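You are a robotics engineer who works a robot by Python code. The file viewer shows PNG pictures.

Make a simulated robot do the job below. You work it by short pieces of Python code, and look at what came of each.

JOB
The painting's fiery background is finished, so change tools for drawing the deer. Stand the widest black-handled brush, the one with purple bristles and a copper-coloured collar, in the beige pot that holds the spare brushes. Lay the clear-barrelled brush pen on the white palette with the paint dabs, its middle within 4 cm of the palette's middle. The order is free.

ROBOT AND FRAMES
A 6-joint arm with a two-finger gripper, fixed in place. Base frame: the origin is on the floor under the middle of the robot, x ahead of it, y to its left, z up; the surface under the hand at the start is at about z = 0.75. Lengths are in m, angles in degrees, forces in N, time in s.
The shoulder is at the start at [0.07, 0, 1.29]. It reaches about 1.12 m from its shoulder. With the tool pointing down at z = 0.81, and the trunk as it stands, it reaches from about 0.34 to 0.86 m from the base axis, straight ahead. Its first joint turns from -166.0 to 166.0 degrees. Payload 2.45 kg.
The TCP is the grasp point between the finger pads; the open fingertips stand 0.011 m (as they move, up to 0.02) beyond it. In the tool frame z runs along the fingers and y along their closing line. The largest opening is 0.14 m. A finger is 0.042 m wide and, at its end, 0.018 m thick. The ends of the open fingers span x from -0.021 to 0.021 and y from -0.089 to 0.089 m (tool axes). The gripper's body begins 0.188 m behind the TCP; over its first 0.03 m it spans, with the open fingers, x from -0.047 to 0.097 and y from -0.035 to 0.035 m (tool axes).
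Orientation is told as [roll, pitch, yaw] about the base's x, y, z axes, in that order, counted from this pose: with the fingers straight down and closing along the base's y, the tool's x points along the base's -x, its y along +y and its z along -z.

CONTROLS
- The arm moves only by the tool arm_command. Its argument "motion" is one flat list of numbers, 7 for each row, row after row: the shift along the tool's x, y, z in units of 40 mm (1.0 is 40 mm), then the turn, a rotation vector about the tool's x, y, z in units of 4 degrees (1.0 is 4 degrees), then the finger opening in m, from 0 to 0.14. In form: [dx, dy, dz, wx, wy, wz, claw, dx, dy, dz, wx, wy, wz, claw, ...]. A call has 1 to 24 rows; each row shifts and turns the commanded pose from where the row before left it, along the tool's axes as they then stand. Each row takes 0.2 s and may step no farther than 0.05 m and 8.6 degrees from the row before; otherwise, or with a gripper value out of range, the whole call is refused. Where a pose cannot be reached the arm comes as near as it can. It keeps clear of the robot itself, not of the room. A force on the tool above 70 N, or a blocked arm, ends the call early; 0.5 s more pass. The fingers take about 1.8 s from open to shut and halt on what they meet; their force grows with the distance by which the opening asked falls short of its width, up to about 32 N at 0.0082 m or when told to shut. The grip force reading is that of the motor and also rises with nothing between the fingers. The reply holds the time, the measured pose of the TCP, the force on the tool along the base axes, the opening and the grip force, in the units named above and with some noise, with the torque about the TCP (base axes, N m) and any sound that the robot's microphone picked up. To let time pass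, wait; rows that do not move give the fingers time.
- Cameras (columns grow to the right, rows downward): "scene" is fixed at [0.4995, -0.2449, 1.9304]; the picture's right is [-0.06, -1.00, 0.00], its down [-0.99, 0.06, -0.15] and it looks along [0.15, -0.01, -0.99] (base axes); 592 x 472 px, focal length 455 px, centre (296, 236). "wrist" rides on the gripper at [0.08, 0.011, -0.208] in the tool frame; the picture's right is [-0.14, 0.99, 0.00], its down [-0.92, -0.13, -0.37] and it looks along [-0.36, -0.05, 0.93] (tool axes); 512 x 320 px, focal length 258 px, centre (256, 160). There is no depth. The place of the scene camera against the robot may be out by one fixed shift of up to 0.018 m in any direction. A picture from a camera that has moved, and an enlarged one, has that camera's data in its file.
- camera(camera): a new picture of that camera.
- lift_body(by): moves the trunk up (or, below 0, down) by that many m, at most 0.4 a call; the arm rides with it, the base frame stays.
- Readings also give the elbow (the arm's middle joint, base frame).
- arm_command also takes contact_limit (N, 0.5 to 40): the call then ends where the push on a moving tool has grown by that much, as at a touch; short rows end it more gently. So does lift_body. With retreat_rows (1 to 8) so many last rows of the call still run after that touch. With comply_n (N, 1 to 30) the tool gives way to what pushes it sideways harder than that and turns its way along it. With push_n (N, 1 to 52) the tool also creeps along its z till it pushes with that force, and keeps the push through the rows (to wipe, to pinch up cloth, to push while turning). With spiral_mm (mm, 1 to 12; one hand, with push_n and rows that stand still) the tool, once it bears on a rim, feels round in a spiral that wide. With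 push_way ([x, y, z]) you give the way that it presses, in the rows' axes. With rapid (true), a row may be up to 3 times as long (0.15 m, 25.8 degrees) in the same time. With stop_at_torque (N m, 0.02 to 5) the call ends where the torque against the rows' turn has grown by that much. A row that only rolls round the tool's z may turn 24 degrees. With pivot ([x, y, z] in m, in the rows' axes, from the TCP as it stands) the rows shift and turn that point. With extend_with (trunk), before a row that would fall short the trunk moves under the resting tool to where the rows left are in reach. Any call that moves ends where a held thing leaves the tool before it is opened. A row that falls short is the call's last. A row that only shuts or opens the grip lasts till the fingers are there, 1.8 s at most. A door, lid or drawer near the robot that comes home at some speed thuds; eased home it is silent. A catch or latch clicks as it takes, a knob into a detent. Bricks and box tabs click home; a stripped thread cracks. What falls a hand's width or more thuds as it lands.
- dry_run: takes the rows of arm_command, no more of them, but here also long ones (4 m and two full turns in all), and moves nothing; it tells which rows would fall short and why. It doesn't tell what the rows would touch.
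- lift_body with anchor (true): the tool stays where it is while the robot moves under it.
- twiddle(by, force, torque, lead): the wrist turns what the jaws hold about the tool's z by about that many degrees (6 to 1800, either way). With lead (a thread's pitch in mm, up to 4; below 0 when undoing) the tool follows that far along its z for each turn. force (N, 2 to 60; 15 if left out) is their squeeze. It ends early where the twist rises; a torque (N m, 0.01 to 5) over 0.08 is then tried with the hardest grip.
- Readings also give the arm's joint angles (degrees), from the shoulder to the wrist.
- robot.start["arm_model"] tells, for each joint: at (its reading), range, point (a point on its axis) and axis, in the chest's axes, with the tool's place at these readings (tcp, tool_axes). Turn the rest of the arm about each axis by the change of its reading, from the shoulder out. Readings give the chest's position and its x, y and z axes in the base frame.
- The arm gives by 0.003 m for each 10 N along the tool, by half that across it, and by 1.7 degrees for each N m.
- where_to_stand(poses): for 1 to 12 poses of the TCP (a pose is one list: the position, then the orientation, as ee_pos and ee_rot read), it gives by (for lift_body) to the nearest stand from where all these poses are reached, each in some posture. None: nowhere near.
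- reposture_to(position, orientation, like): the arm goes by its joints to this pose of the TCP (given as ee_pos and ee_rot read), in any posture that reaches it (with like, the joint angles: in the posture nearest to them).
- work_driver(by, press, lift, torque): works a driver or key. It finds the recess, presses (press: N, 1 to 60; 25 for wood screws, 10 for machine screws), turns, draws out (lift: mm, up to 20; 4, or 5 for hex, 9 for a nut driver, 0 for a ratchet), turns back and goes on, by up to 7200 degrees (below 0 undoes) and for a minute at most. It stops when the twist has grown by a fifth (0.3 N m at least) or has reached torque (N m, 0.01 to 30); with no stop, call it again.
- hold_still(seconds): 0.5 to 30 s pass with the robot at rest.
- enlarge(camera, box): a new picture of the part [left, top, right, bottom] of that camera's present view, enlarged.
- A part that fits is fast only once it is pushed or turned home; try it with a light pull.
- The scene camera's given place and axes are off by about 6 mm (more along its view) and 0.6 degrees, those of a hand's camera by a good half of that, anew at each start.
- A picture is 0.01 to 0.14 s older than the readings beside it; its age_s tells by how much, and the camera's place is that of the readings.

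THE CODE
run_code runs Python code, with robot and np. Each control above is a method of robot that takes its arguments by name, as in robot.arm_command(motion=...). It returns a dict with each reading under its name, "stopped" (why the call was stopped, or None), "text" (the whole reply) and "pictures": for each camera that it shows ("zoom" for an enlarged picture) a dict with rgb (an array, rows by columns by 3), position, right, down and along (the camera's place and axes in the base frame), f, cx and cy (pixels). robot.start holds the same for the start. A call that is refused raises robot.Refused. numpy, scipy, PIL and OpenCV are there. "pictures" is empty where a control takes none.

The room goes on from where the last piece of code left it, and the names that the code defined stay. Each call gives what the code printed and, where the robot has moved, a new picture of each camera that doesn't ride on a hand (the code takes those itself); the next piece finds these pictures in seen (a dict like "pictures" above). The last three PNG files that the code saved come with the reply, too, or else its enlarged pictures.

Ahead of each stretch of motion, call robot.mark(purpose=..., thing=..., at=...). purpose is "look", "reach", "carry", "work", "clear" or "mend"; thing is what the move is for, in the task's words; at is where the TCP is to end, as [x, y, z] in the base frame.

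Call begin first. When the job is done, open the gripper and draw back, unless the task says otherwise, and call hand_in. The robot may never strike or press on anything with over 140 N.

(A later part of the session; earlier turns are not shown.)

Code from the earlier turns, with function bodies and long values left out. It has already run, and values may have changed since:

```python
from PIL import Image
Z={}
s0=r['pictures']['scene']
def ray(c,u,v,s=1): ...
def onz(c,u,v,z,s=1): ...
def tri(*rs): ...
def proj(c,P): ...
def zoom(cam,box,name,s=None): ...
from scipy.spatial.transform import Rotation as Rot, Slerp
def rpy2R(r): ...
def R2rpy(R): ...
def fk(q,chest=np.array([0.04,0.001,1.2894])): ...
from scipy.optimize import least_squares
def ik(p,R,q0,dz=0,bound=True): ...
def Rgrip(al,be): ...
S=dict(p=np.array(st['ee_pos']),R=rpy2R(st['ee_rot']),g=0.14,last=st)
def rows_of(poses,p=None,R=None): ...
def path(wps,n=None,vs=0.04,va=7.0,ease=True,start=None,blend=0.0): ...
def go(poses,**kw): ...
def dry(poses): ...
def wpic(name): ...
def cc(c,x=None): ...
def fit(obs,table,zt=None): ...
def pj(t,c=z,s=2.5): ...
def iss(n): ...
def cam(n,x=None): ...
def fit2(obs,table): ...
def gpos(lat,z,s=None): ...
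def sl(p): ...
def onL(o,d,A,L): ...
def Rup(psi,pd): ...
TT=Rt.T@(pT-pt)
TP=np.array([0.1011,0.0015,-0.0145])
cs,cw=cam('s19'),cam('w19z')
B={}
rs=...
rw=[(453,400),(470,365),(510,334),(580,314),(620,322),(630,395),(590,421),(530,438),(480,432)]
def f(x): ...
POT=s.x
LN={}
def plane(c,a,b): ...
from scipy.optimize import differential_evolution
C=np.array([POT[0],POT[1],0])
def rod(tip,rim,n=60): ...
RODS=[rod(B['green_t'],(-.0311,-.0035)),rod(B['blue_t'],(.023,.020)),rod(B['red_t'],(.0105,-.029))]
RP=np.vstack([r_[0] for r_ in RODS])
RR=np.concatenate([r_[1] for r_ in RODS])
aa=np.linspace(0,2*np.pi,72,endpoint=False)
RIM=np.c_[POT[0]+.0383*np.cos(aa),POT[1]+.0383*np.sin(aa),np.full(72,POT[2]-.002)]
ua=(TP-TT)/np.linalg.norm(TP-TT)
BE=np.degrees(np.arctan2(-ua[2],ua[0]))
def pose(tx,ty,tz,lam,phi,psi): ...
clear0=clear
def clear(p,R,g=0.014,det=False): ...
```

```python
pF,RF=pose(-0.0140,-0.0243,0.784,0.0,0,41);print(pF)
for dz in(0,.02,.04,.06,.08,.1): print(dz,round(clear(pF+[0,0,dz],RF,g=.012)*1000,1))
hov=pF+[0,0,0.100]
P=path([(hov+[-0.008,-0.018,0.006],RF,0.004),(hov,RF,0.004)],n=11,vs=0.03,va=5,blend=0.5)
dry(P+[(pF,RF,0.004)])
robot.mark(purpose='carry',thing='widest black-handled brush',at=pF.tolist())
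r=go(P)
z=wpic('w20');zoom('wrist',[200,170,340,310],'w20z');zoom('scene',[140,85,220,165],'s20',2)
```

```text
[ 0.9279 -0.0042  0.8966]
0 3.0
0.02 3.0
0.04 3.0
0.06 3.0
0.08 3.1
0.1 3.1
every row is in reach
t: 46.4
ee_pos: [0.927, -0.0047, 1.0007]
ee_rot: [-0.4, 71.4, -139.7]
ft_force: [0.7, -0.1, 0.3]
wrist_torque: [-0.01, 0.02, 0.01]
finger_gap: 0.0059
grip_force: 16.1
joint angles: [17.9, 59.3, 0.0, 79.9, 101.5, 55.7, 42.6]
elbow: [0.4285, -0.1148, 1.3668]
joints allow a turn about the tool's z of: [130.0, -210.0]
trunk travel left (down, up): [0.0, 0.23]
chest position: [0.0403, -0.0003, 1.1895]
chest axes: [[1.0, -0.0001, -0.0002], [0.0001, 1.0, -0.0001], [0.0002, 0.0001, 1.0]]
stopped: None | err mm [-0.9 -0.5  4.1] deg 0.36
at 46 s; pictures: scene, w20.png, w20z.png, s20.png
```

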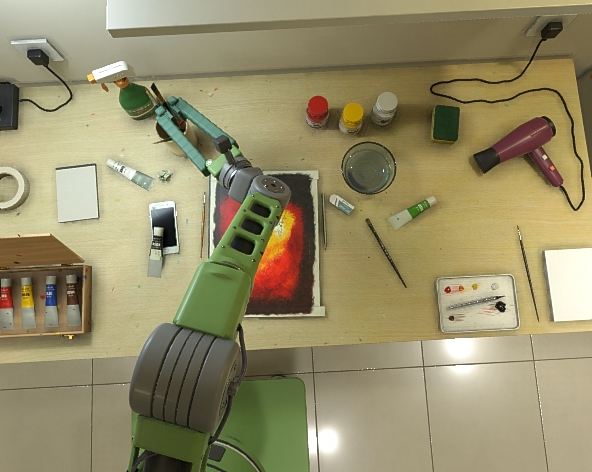

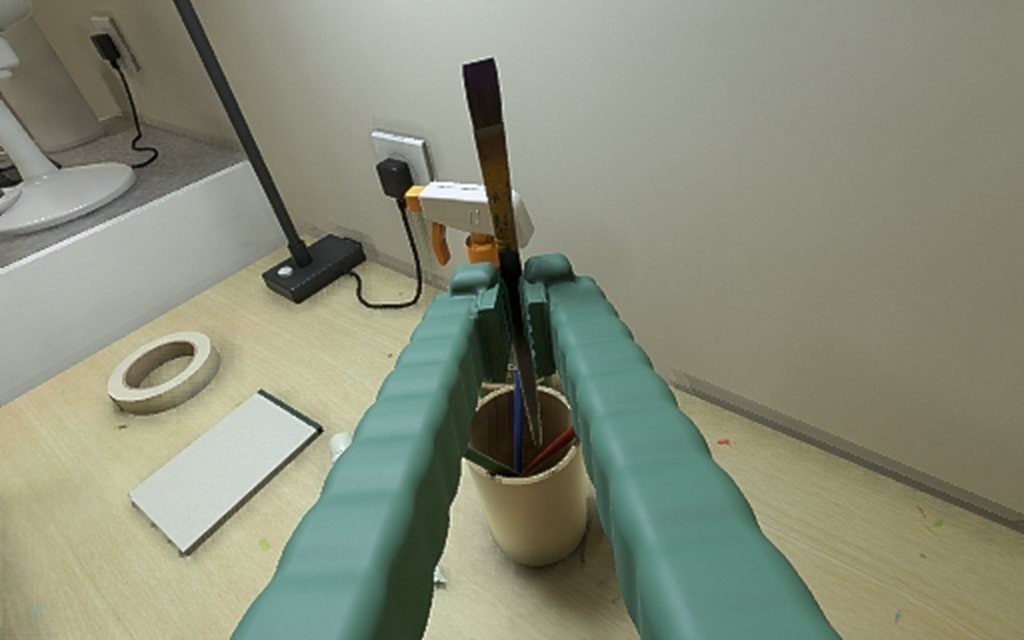

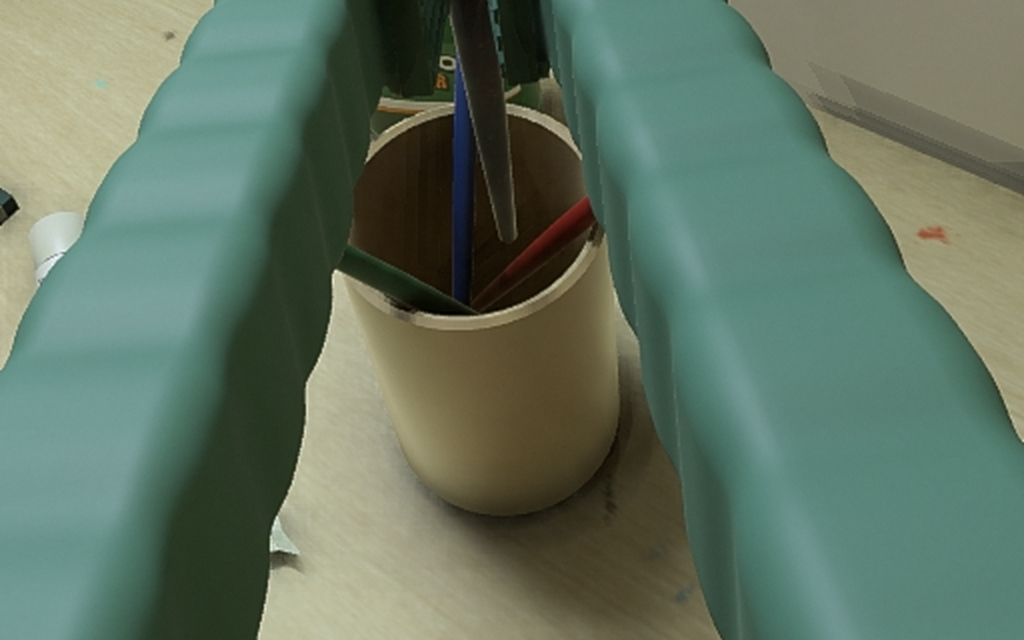

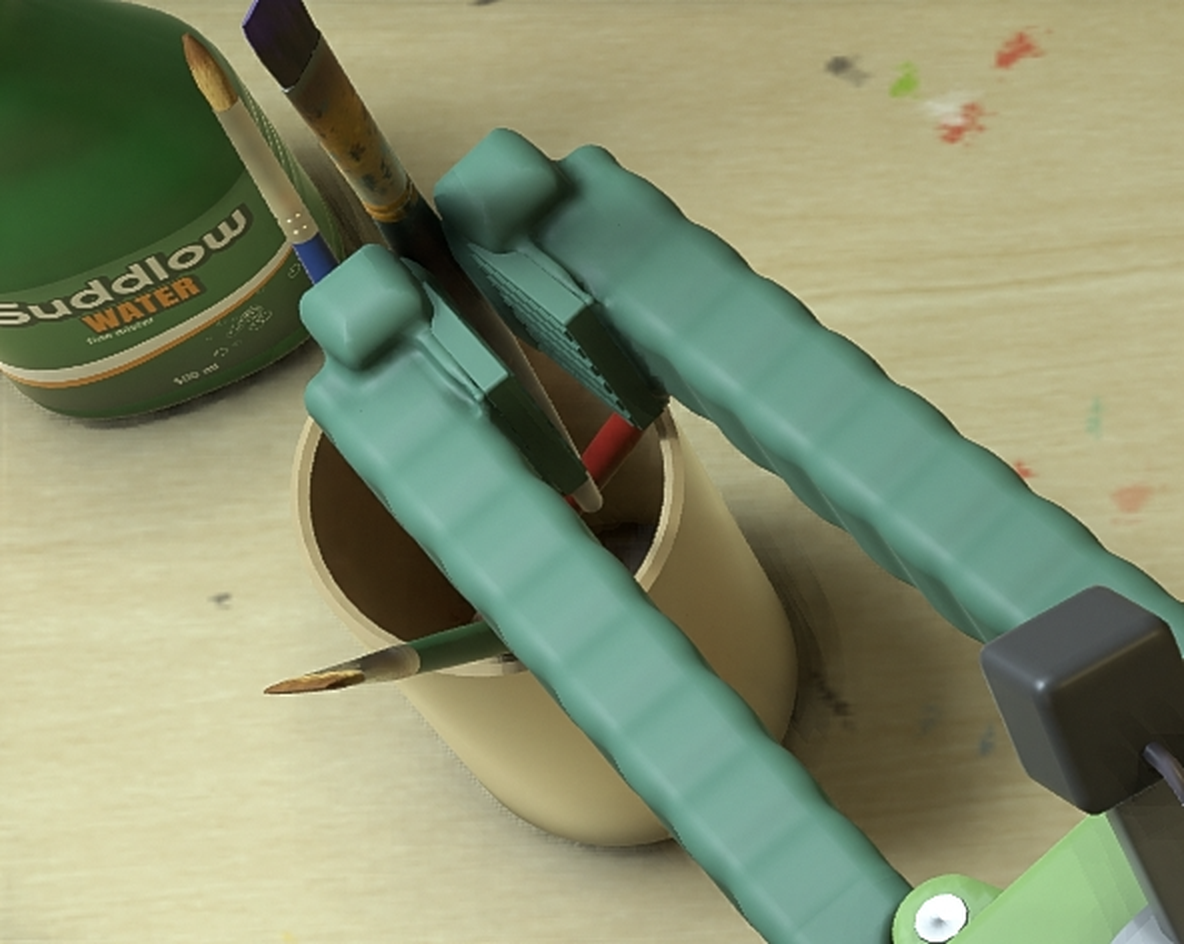

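```python
cs2,cw2=cam('s20'),cam('w20z')
t,e=tri(ray(cs2,593,506,2),ray(cw2,508,237,2));Rt=rpy2R(S['last']['ee_rot']);pt=np.array(S['last']['ee_pos'])
print('tail tri',t,e,(t-C)[:2]*1000,'| model',pt+Rt@TT,(pt+Rt@TT-C)[:2]*1000, 'in tool',Rt.T@(t-pt))
tp_,e=tri(ray(cs2,396,215,2),ray(cam('w20'),508,250,2));print('ring',tp_,e,(tp_-C)[:2]*1000)
rw2=[(368,152),(410,118),(520,108),(565,128),(590,256),(555,300),(510,323),(460,331),(410,324),(365,297)]
def f(x): return [np.linalg.norm(onz(c,u,v,x[2],2)[:2]-x[:2])-x[3] for c,L in((cs,rs),(cw,rw),(cw2,rw2)) for u,v in L]
s=least_squares(f,POT);print(s.x,np.round(np.array(s.fun)*1000,1))
o1,n1=plane(cs,(265,691),(590,607));o2,n2=plane(cw2,(345,257),(455,311));o3,n3=plane(cw,(281,289),(515,426))
for zz in(0.865,0.82,0.80,0.785):
    A=np.array([n[:2] for n in(n1,n2,n3)]);b=np.array([n@o-n[2]*zz for o,n in((o1,n1),(o2,n2),(o3,n3))]);print(zz,(np.linalg.lstsq(A,b,rcond=None)[0]-POT[:2])*1000)
```

```text
tail tri [0.9406 0.0051 0.8876] [np.float64(0.0009096030138273527), np.float64(0.0009096030138271982)] [-15.8434 -26.6959] | model [0.9416 0.0072 0.8881] [-14.8063 -24.5745] in tool [-0.1019  0.0017  0.0519]
ring [0.9394 0.0045 1.0259] [np.float64(3.539651707065154e-05), np.float64(3.539651707073028e-05)] [-17.0226 -27.2813]
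[0.9554 0.0317 0.8655 0.0402] [ 0.5  0.8  1.2  1.2  1.   0.5  0.2 -0.9 -1.  -0.6 -0.3 -1.6 -1.6  0.4
 -0.6 -0.2  0.9 -0.5  0.6 -0.6 -0.7 -0.5 -0.2  0.5 -1.5 -1.7 -1.9  0.1
  1.   1.5  2.1  2.1]
0.865 [-31.7719  -4.4857]
0.82 [ -9.035  -15.9977]
0.8 [  1.0702 -21.1142]
0.785 [  8.6492 -24.9515]
at 46 s; pictures: none, as the robot has not moved
```

```python
pE=S['p']+np.array([0.0018,0.0018,0]);z0=S['p'][2]
P=[(np.array([pE[0],pE[1],z0-d]),RF,0.004) for d in(0.004,0.012,0.023,0.035,0.047,0.058,0.067,0.072)]
r=go(P)
z=wpic('w21');zoom('wrist',[200,130,340,270],'w21z');zoom('scene',[140,85,220,165],'s21',2)
```

```text
t: 48.4
ee_pos: [0.9286, -0.0041, 0.9293]
ee_rot: [-0.3, 71.5, -139.3]
ft_force: [-0.7, -0.9, -0.1]
wrist_torque: [0.01, 0.01, -0.01]
finger_gap: 0.0059
grip_force: 16.8
joint angles: [17.9, 67.4, 0.0, 75.6, 103.6, 56.9, 38.3]
elbow: [0.4514, -0.1245, 1.3143]
joints allow a turn about the tool's z of: [130.0, -210.0]
trunk travel left (down, up): [0.0, 0.23]
chest position: [0.0402, -0.0004, 1.1895]
chest axes: [[1.0, 0.0, -0.0001], [0.0, 1.0, 0.0], [0.0001, 0.0, 1.0]]
stopped: None | err mm [-1.1 -1.7  4.7] deg 0.22
at 48 s; pictures: scene, w21.png, w21z.png, s21.png
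```

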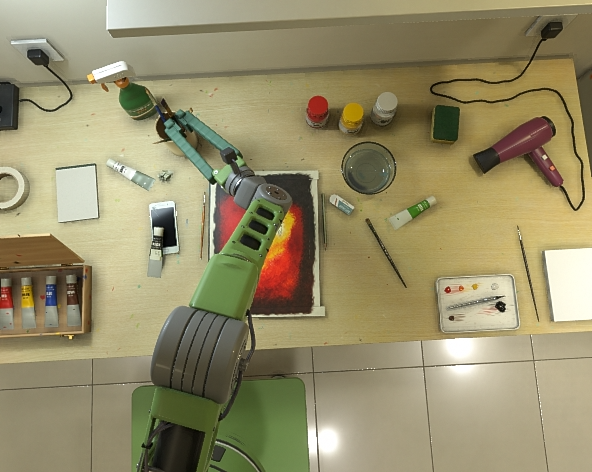

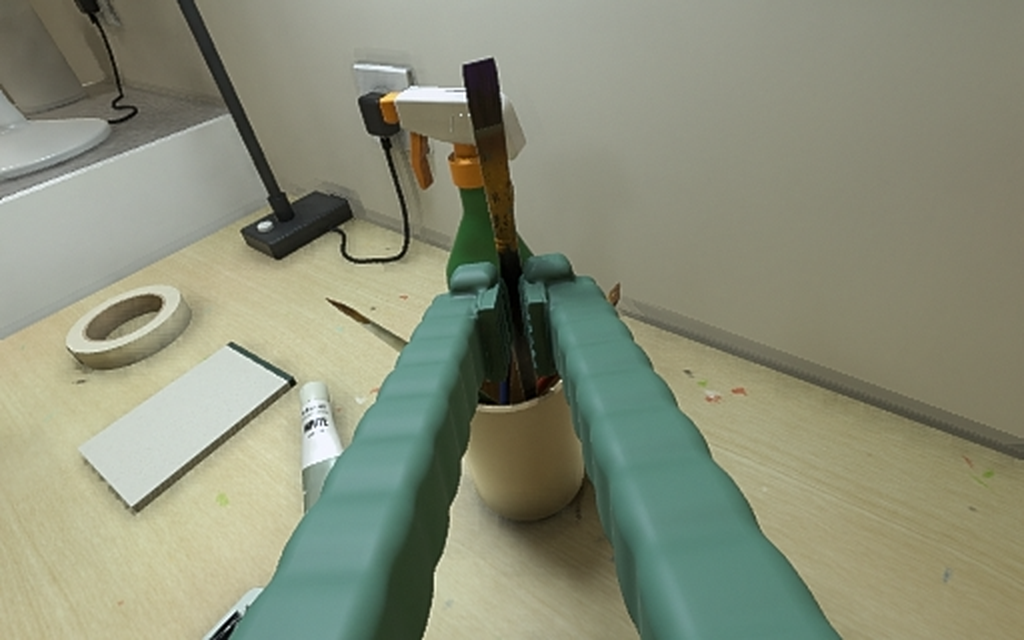

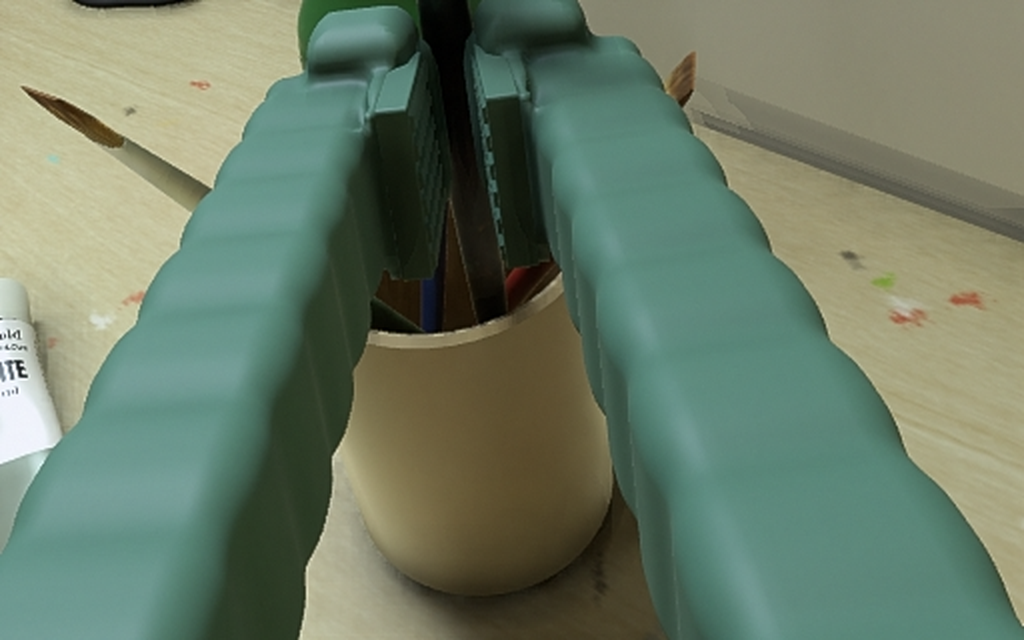

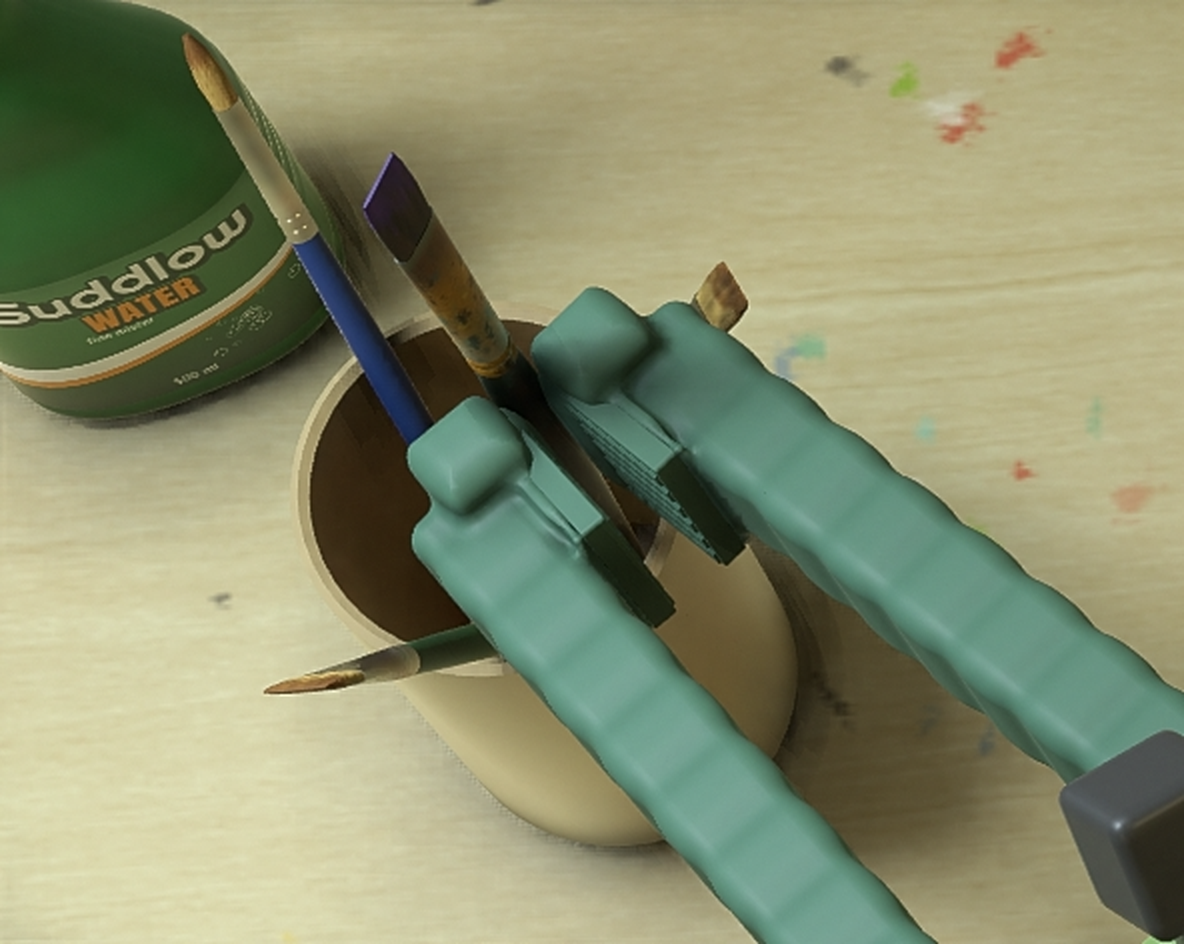

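```python
z0=S['p'][2];pE2=S['p']+np.array([0,0.001,0])
P=[(np.array([pE2[0],pE2[1],z0-d]),RF,0.004) for d in(0.004,0.009,0.014,0.019,0.024,0.028,0.031,0.0335)]
r=go(P,contact_limit=2.5)
z=wpic('w22');zoom('scene',[140,85,220,165],'s22',2)
```

```text
t: 50.3
ee_pos: [0.9279, -0.0004, 0.8953]
ee_rot: [-0.3, 71.4, -139.3]
ft_force: [-0.6, -0.4, -0.1]
wrist_torque: [0.0, 0.04, -0.01]
finger_gap: 0.0059
grip_force: 15.8
joint angles: [17.8, 71.1, 0.0, 73.5, 104.8, 57.2, 36.3]
elbow: [0.4561, -0.1249, 1.2869]
joints allow a turn about the tool's z of: [130.0, -200.0]
trunk travel left (down, up): [0.0, 0.23]
chest position: [0.0402, -0.0004, 1.1895]
chest axes: [[1.0, 0.0, -0.0001], [0.0, 1.0, 0.0], [0.0001, 0.0, 1.0]]
stopped: None | err mm [-1.8  1.   4.2] deg 0.14
at 50 s; pictures: scene, w22.png, s22.png
```

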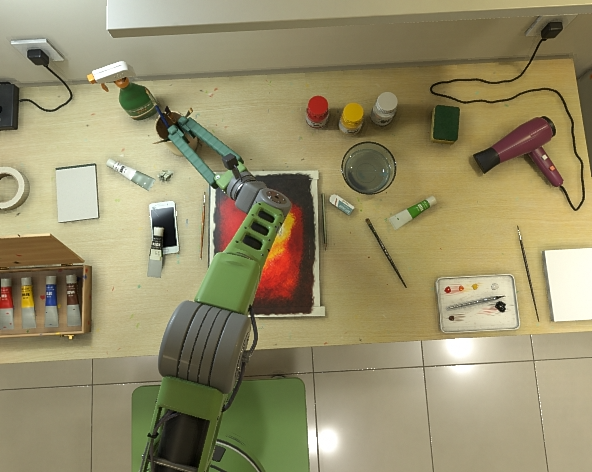

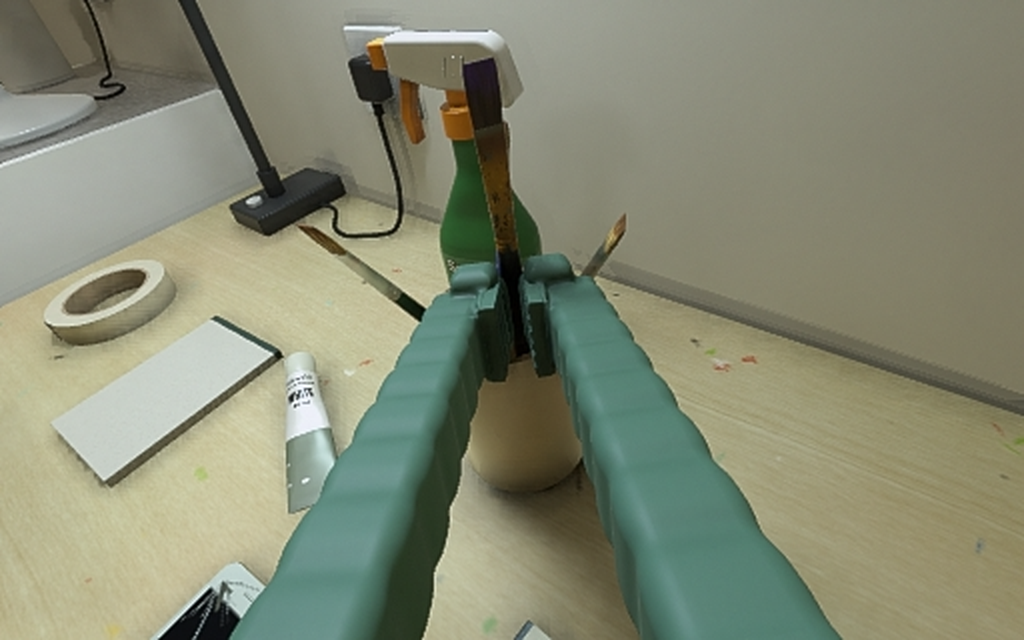

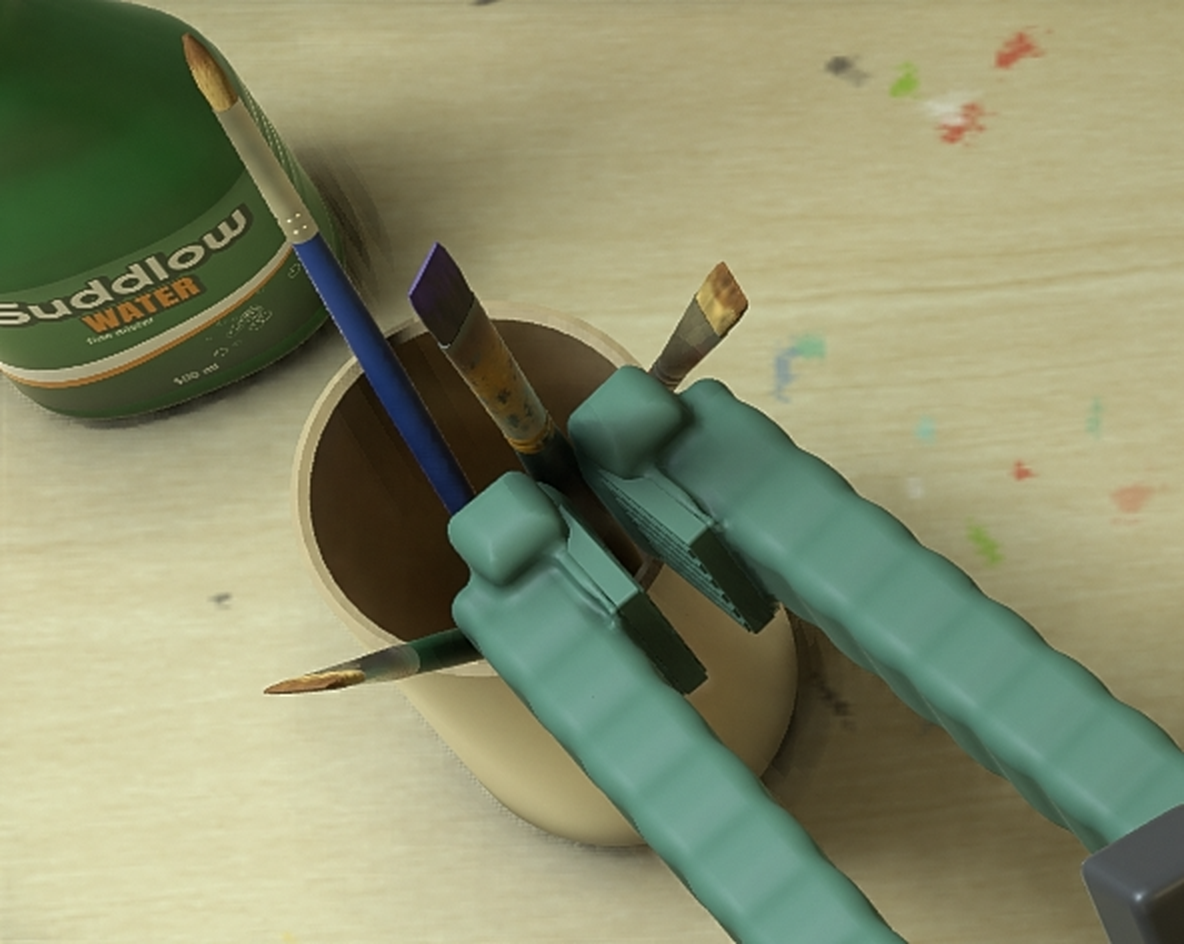

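```python
robot.mark(purpose='clear',thing='widest black-handled brush',at=[0.82,-0.095,0.99])
r=go([(S['p'],S['R'],0.014),(S['p'],S['R'],0.014),(S['p'],S['R'],0.014)])
z=wpic('w23');zoom('scene',[140,85,220,165],'s23',2)
```

```text
t: 51.7
ee_pos: [0.9279, -0.0003, 0.8954]
ee_rot: [-0.3, 71.4, -139.3]
ft_force: [-0.1, 0.0, 0.2]
mean force: [0.03, 0.21, 0.21]
wrist_torque: [0.0, -0.02, -0.04]
finger_gap: 0.014
grip_force: 0.1
joint angles: [17.8, 71.1, 0.0, 73.5, 104.8, 57.2, 36.3]
elbow: [0.4561, -0.1249, 1.2869]
joints allow a turn about the tool's z of: [130.0, -200.0]
trunk travel left (down, up): [0.0, 0.23]
chest position: [0.0401, -0.0004, 1.1895]
chest axes: [[1.0, 0.0, 0.0], [0.0, 1.0, 0.0], [0.0, 0.0, 1.0]]
stopped: None | err mm [-1.8  1.1  4.3] deg 0.14
at 52 s; pictures: scene, w23.png, s23.png
```

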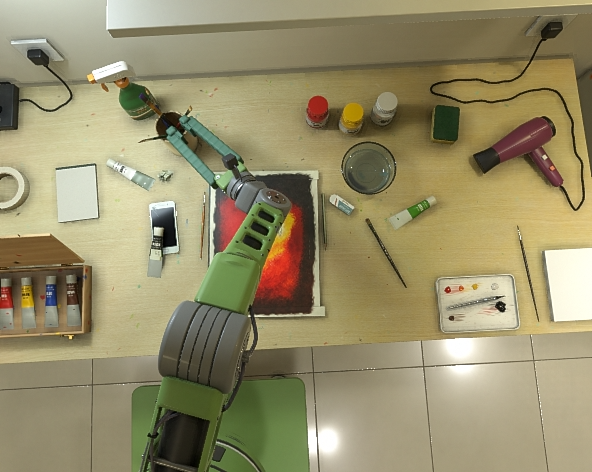

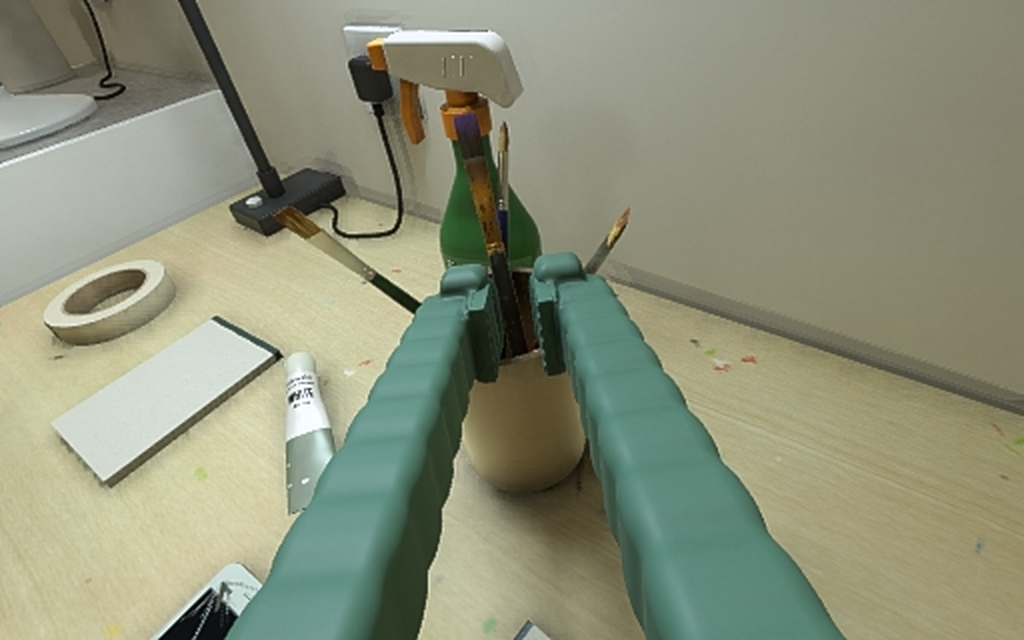

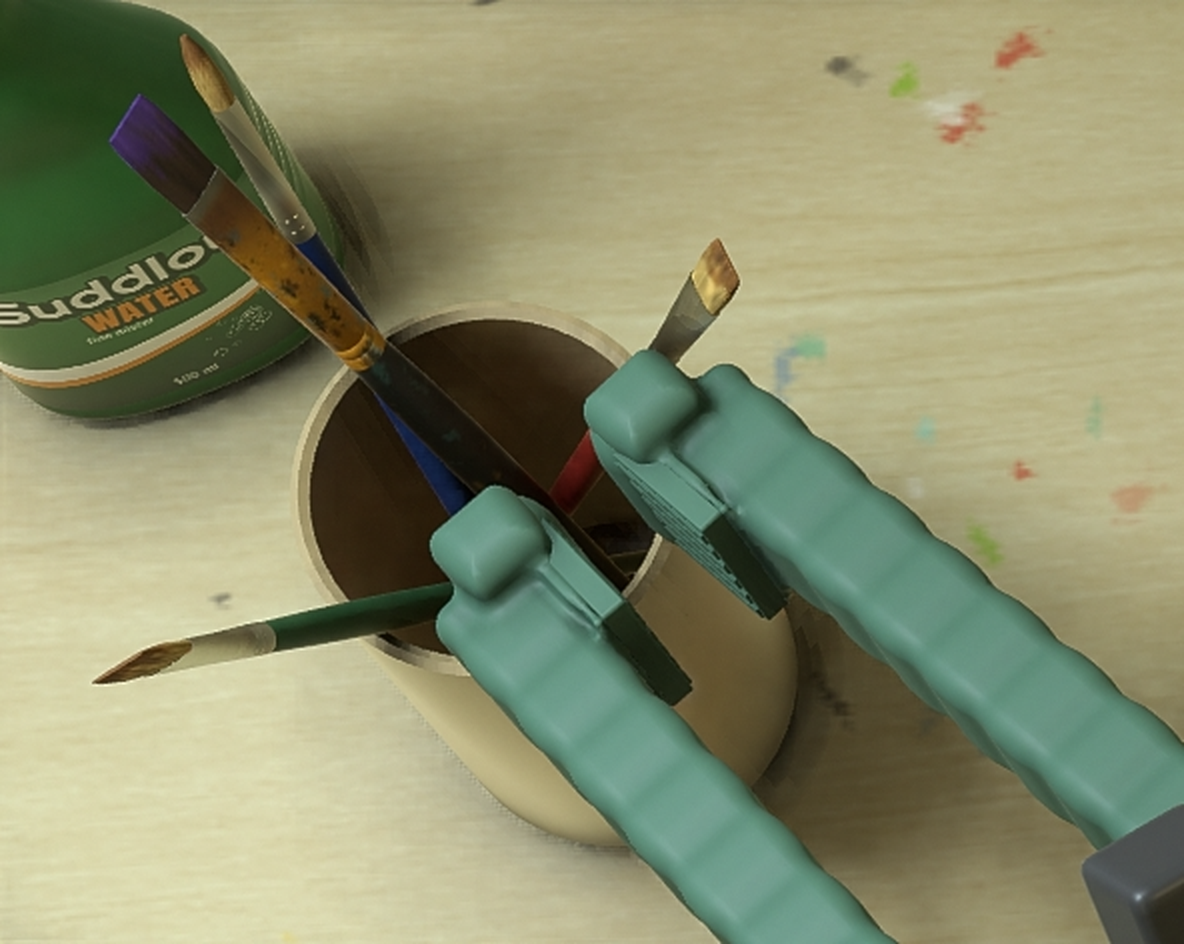

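```python
p0=S['p'].copy();bk=-RF[:,2]
P=path([(p0+bk*0.05+[0,0,0.004],RF,0.014),(p0+bk*0.15+[0,0,0.045],RF,0.14)],n=9,vs=0.03,blend=0.5)
P=[(a,b,0.014 if np.linalg.norm(a-p0)<0.055 else 0.14) for a,b,c in P]
dry(P);r=go(P)
z=wpic('w24');zoom('wrist',[190,60,340,240],'w24z');zoom('scene',[130,80,220,165],'s24',2)
```

```text
every row is in reach
t: 54.1
ee_pos: [0.8203, -0.0959, 0.9873]
ee_rot: [-0.1, 71.5, -139.0]
ft_force: [0.2, -0.1, 0.6]
wrist_torque: [-0.01, 0.02, -0.01]
finger_gap: 0.1394
grip_force: 0.1
joint angles: [29.5, 55.1, 0.0, 93.3, 96.7, 64.2, 33.2]
elbow: [0.3882, -0.1804, 1.3916]
joints allow a turn about the tool's z of: [140.0, -200.0]
trunk travel left (down, up): [0.0, 0.23]
chest position: [0.0401, -0.0005, 1.1895]
chest axes: [[1.0, 0.0, 0.0], [0.0, 1.0, 0.0], [0.0, 0.0, 1.0]]
stopped: None | err mm [-2.1 -1.3  3.1] deg 0.22
at 54 s; pictures: scene, w24.png, w24z.png, s24.png
```

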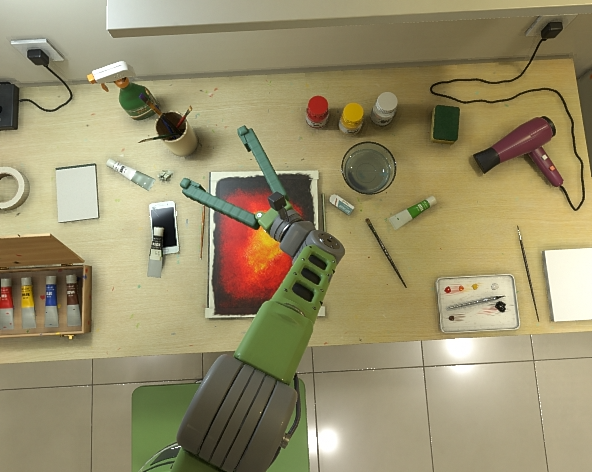

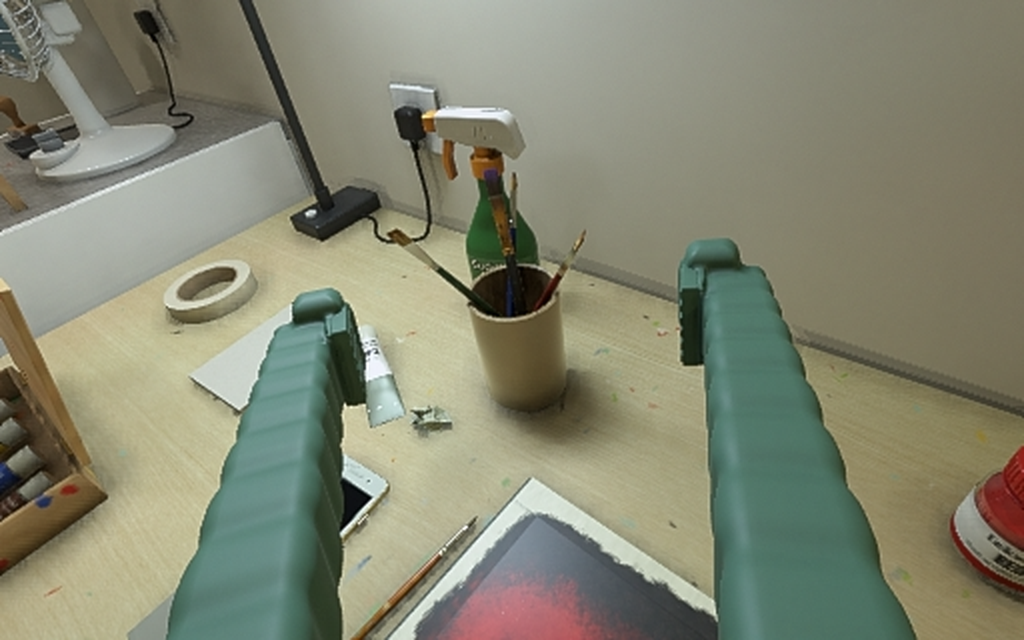

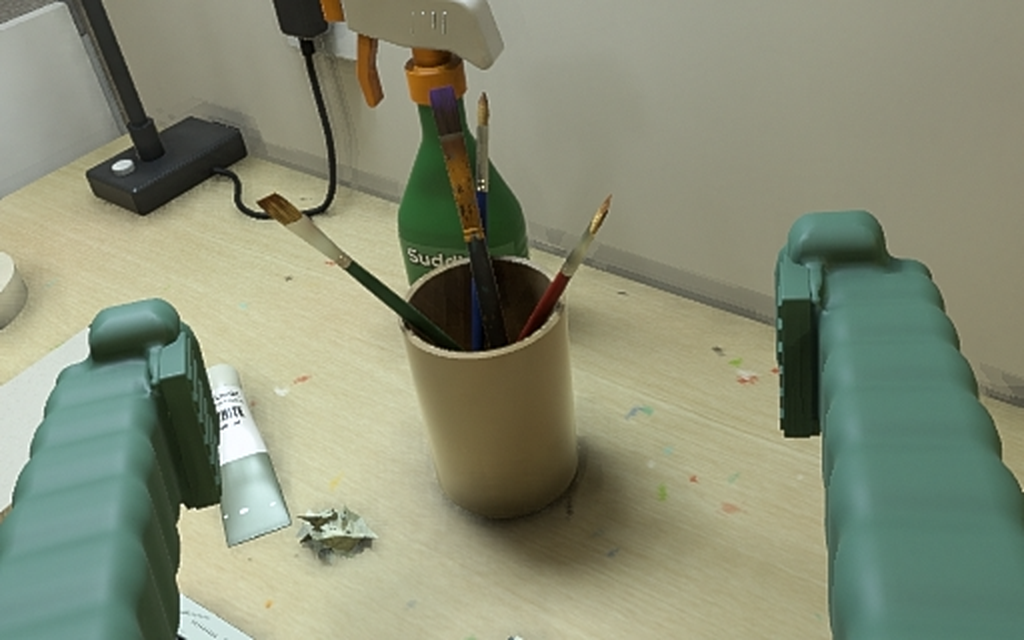

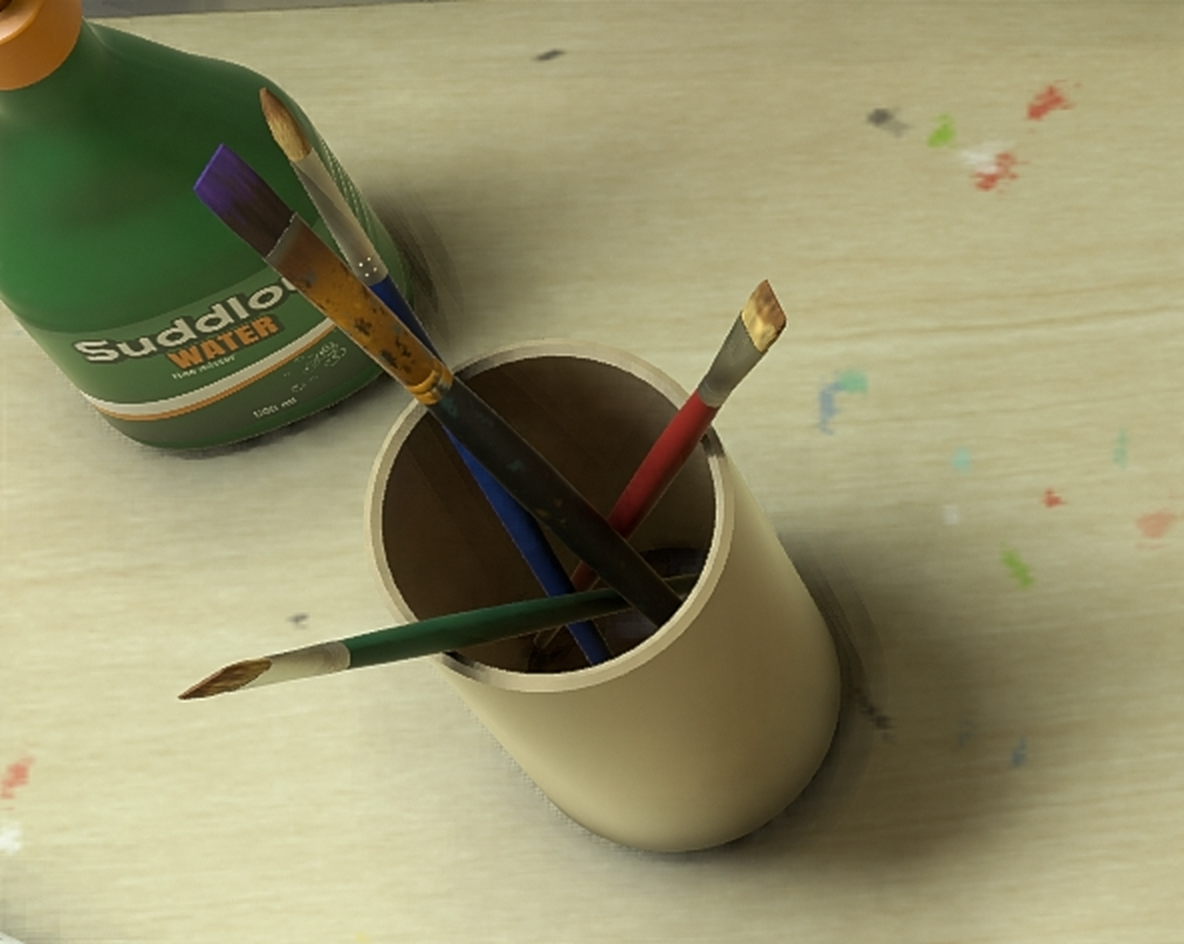

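```python
cs3,cw3=cam('s24'),cam('w24z')
tp_,e=tri(ray(cs3,208,166,2),ray(cw3,441,89,2));rg,e2=tri(ray(cs3,438,392,2),ray(cw3,476,239,2));d=(tp_-rg)/np.linalg.norm(tp_-rg)
print('wide tip',tp_,e,'ring',rg,'lean',np.degrees(np.arccos(d[2])),'tail',tp_-d*0.213,(tp_-d*0.213-C)[:2])
gt,e=tri(ray(cs3,200,686,2),ray(cw3,268,199,2));print('green tip',gt,e,'moved',np.linalg.norm(gt-B['green_t']))
o1,n1=plane(cs3,(200,686),(610,600));o2,n2=plane(cw3,(268,199),(450,346));d2=np.cross(n1,n2);d2/=np.linalg.norm(d2);d2*=-np.sign(d2[2]);d1=LN['green2'][1]
print('green axis turn',np.degrees(np.arccos(d1@d2)),'middle moved',np.linalg.norm(gt+d2*.107-B['green_t']-d1*.107))
zoom('scene',[425,260,535,345],'palE',1);zoom('scene',[350,205,450,305],'brE',1)
s1=robot.camera(camera='scene')['pictures']['scene']
Image.fromarray(np.clip(np.abs(s1['rgb'].astype(int)-s0['rgb'])*3,0,255).astype(np.uint8)).resize((1184,944)).save('diff.png')
```

```text
wide tip [1.0005 0.0799 0.9457] [np.float64(0.0008600530555776629), np.float64(0.0008600530555778029)] ring [0.9783 0.0517 0.8813] lean 29.08674514081575 tail [ 0.9364 -0.0014  0.7596] [-0.0201 -0.0333]
green tip [0.8897 0.0821 0.9447] [np.float64(0.0003951796316787901), np.float64(0.0003951796316788493)] moved 0.033473681067438095
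green axis turn 4.363596346701975 middle moved 0.025425916172504615
at 54 s; pictures: palE.png, brE.png, diff.png
```

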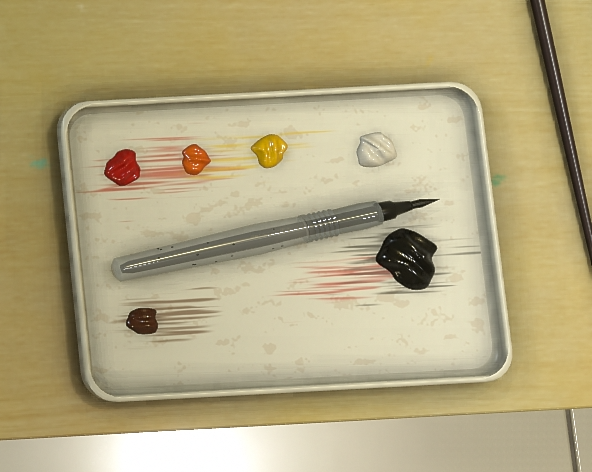

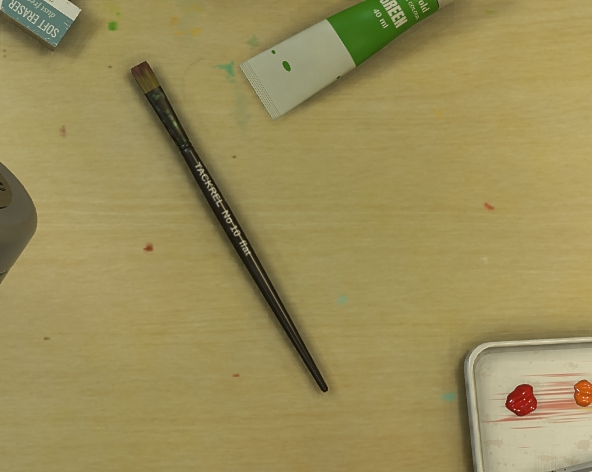

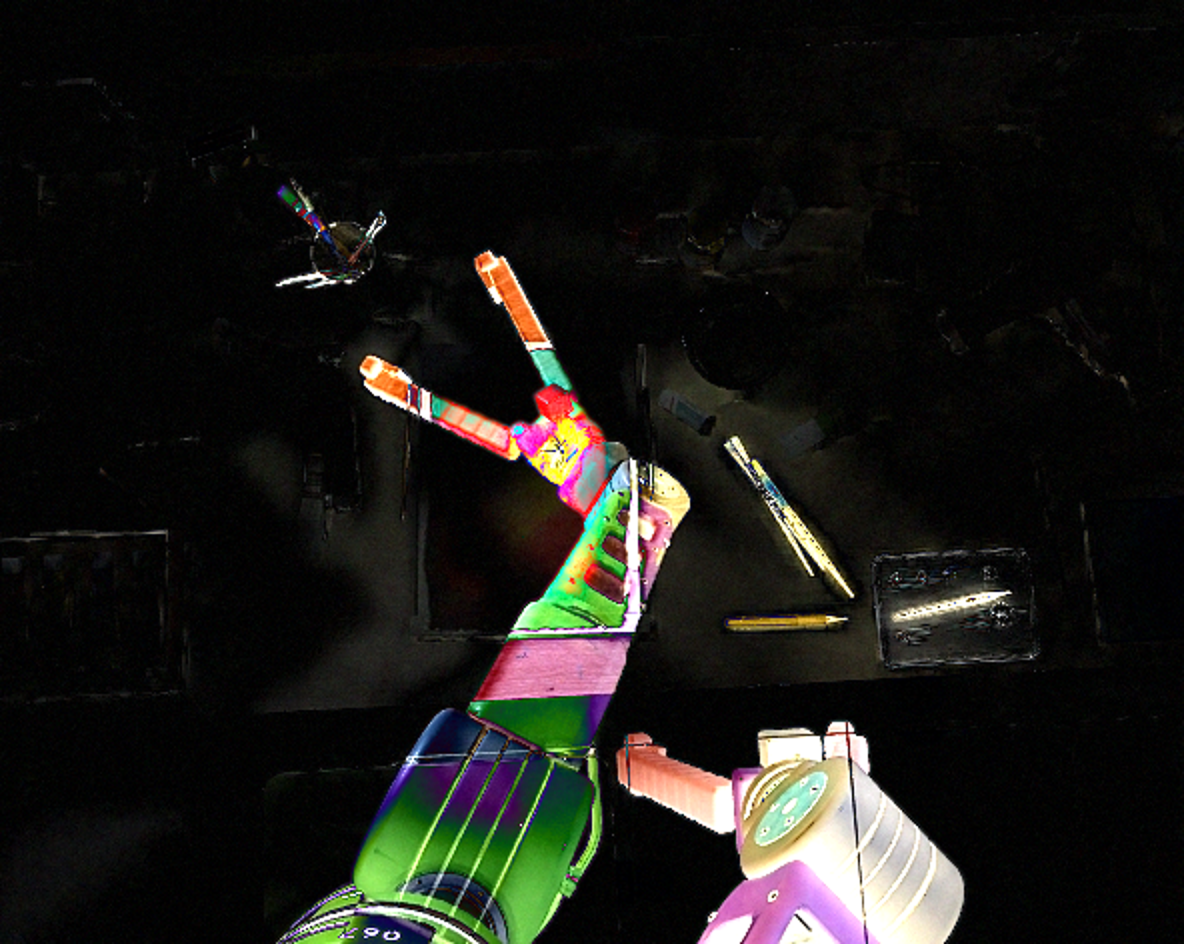

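```python
zoom('scene',[132,128,172,152],'sG',1);zoom('wrist',[185,105,235,145],'wG',1)
def crop(n,P,half=0.022,size=400):
    c=cam(n);uv=proj(c,P);dz=(P-c['position'])@c['along'];hp=half*c['f']/dz
    im=Image.fromarray(Z[n]['rgb']).transform((size,size),Image.EXTENT,(uv[0]+.5-hp,uv[1]+.5-hp,uv[0]+.5+hp,uv[1]+.5+hp),Image.BICUBIC)
    return im,(uv[0]-hp,uv[1]-hp,2*hp/size)
Pb=B['green_t']+d1*0.012;Pa=gt+d2*0.012
CR={};sheet=Image.new('RGB',(1200,800))
for i,(n,P_) in enumerate([('s19c',Pb),('w19z',Pb),('w21z',Pb),('sG',Pa),('wG',Pa),('w23',Pa)]):
    im,CR[n]=crop(n,P_);sheet.paste(im,((i%3)*400,(i//3)*400))
sheet.save('sheet.png')
```

```text
at 54 s; pictures: sG.png, wG.png, sheet.png
```

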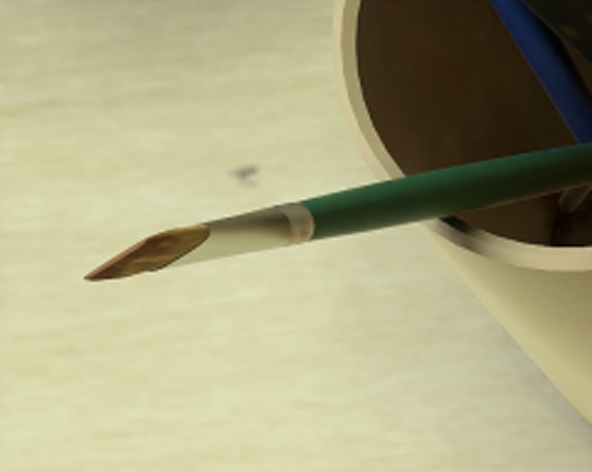

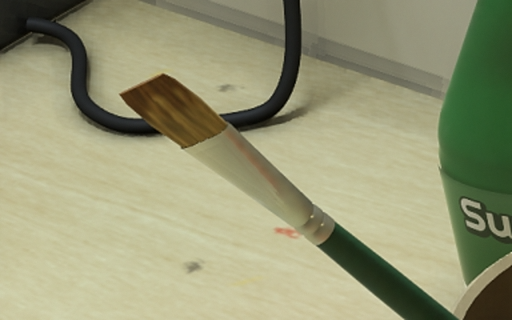

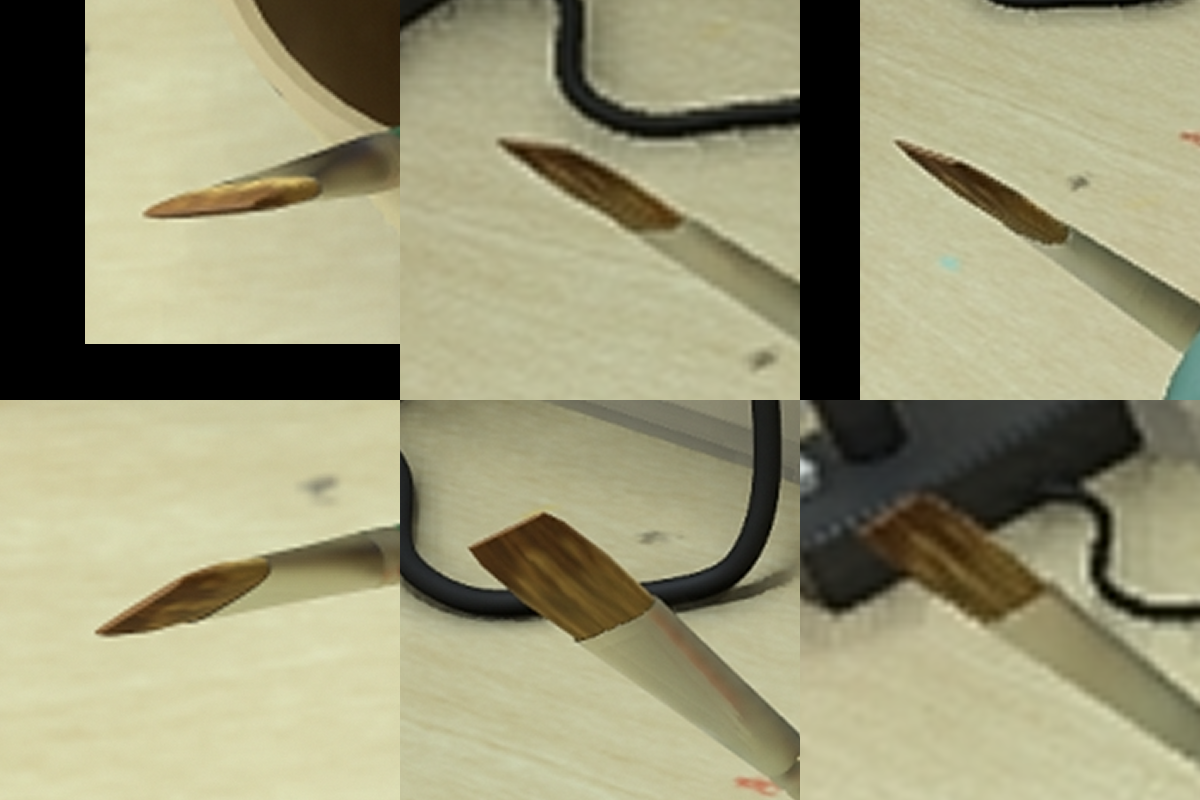

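```python
def rr_(n,u,v):
    a,b,s=CR[n];return ray(cam(n),a+u*s,b+v*s)
def wdir(L,ax):
    N=[]
    for n,a,b in L:
        _,da=rr_(n,*a);_,db=rr_(n,*b);m=np.cross(da,db);N.append(m/np.linalg.norm(m))
    A=tri(*[rr_(n,*a) for n,a,b in L])[0];Bq=tri(*[rr_(n,*b) for n,a,b in L])[0]
    w=np.linalg.svd(np.array(N+[ax]))[2][-1];w*=np.sign(w@(Bq-A));print('tri',(Bq-A)*1000,np.linalg.norm(Bq-A),'svd',w,'each',[np.round(np.cross(m,ax)/np.linalg.norm(np.cross(m,ax)),2) for m in N]);return w
o1,n1=plane(cs3,(200,686),(610,600))
print('axes',d1,d2)
# axis after, from tip and rim contact
wb=wdir([('s19c',(143,215),(262,199)),('w19z',(98,143),(163,148)),('w21z',(96,141),(158,166))],d1)
wa=wdir([('sG',(95,233),(190,170)),('wG',(70,148),(145,112))],d2)
def fr(a,w):
    w=w-a*(w@a);w/=np.linalg.norm(w);return np.c_[a,w,np.cross(a,w)]
Rr=Rot.from_matrix(fr(d2,wa)@fr(d1,wb).T);print('total turn',np.degrees(Rr.magnitude()),np.degrees(Rr.as_rotvec()),'spin',np.degrees(Rr.as_rotvec()@d1))
```

```text
axes [ 0.4401 -0.2217 -0.8702] [ 0.429  -0.2952 -0.8537]
tri [ -0.5369 -13.7798   2.9832] 0.014109197648971377 svd [-0.0424 -0.9748  0.2192] each [array([-0.02, -0.97,  0.24]), array([-0.05, -0.97,  0.22]), array([-0.07, -0.97,  0.21])]
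tri [  3.4187 -12.1819   6.2695] 0.014120682503997452 svd [ 0.2776 -0.8564  0.4353] each [array([ 0.28, -0.86,  0.44]), array([ 0.28, -0.86,  0.44])]
total turn 23.27017961047554 [-13.7708   6.0502  17.7556] spin -22.851820653842825
at 54 s; pictures: none, as the robot has not moved
```

Request:
hand_in()

```text
Handed in.
```

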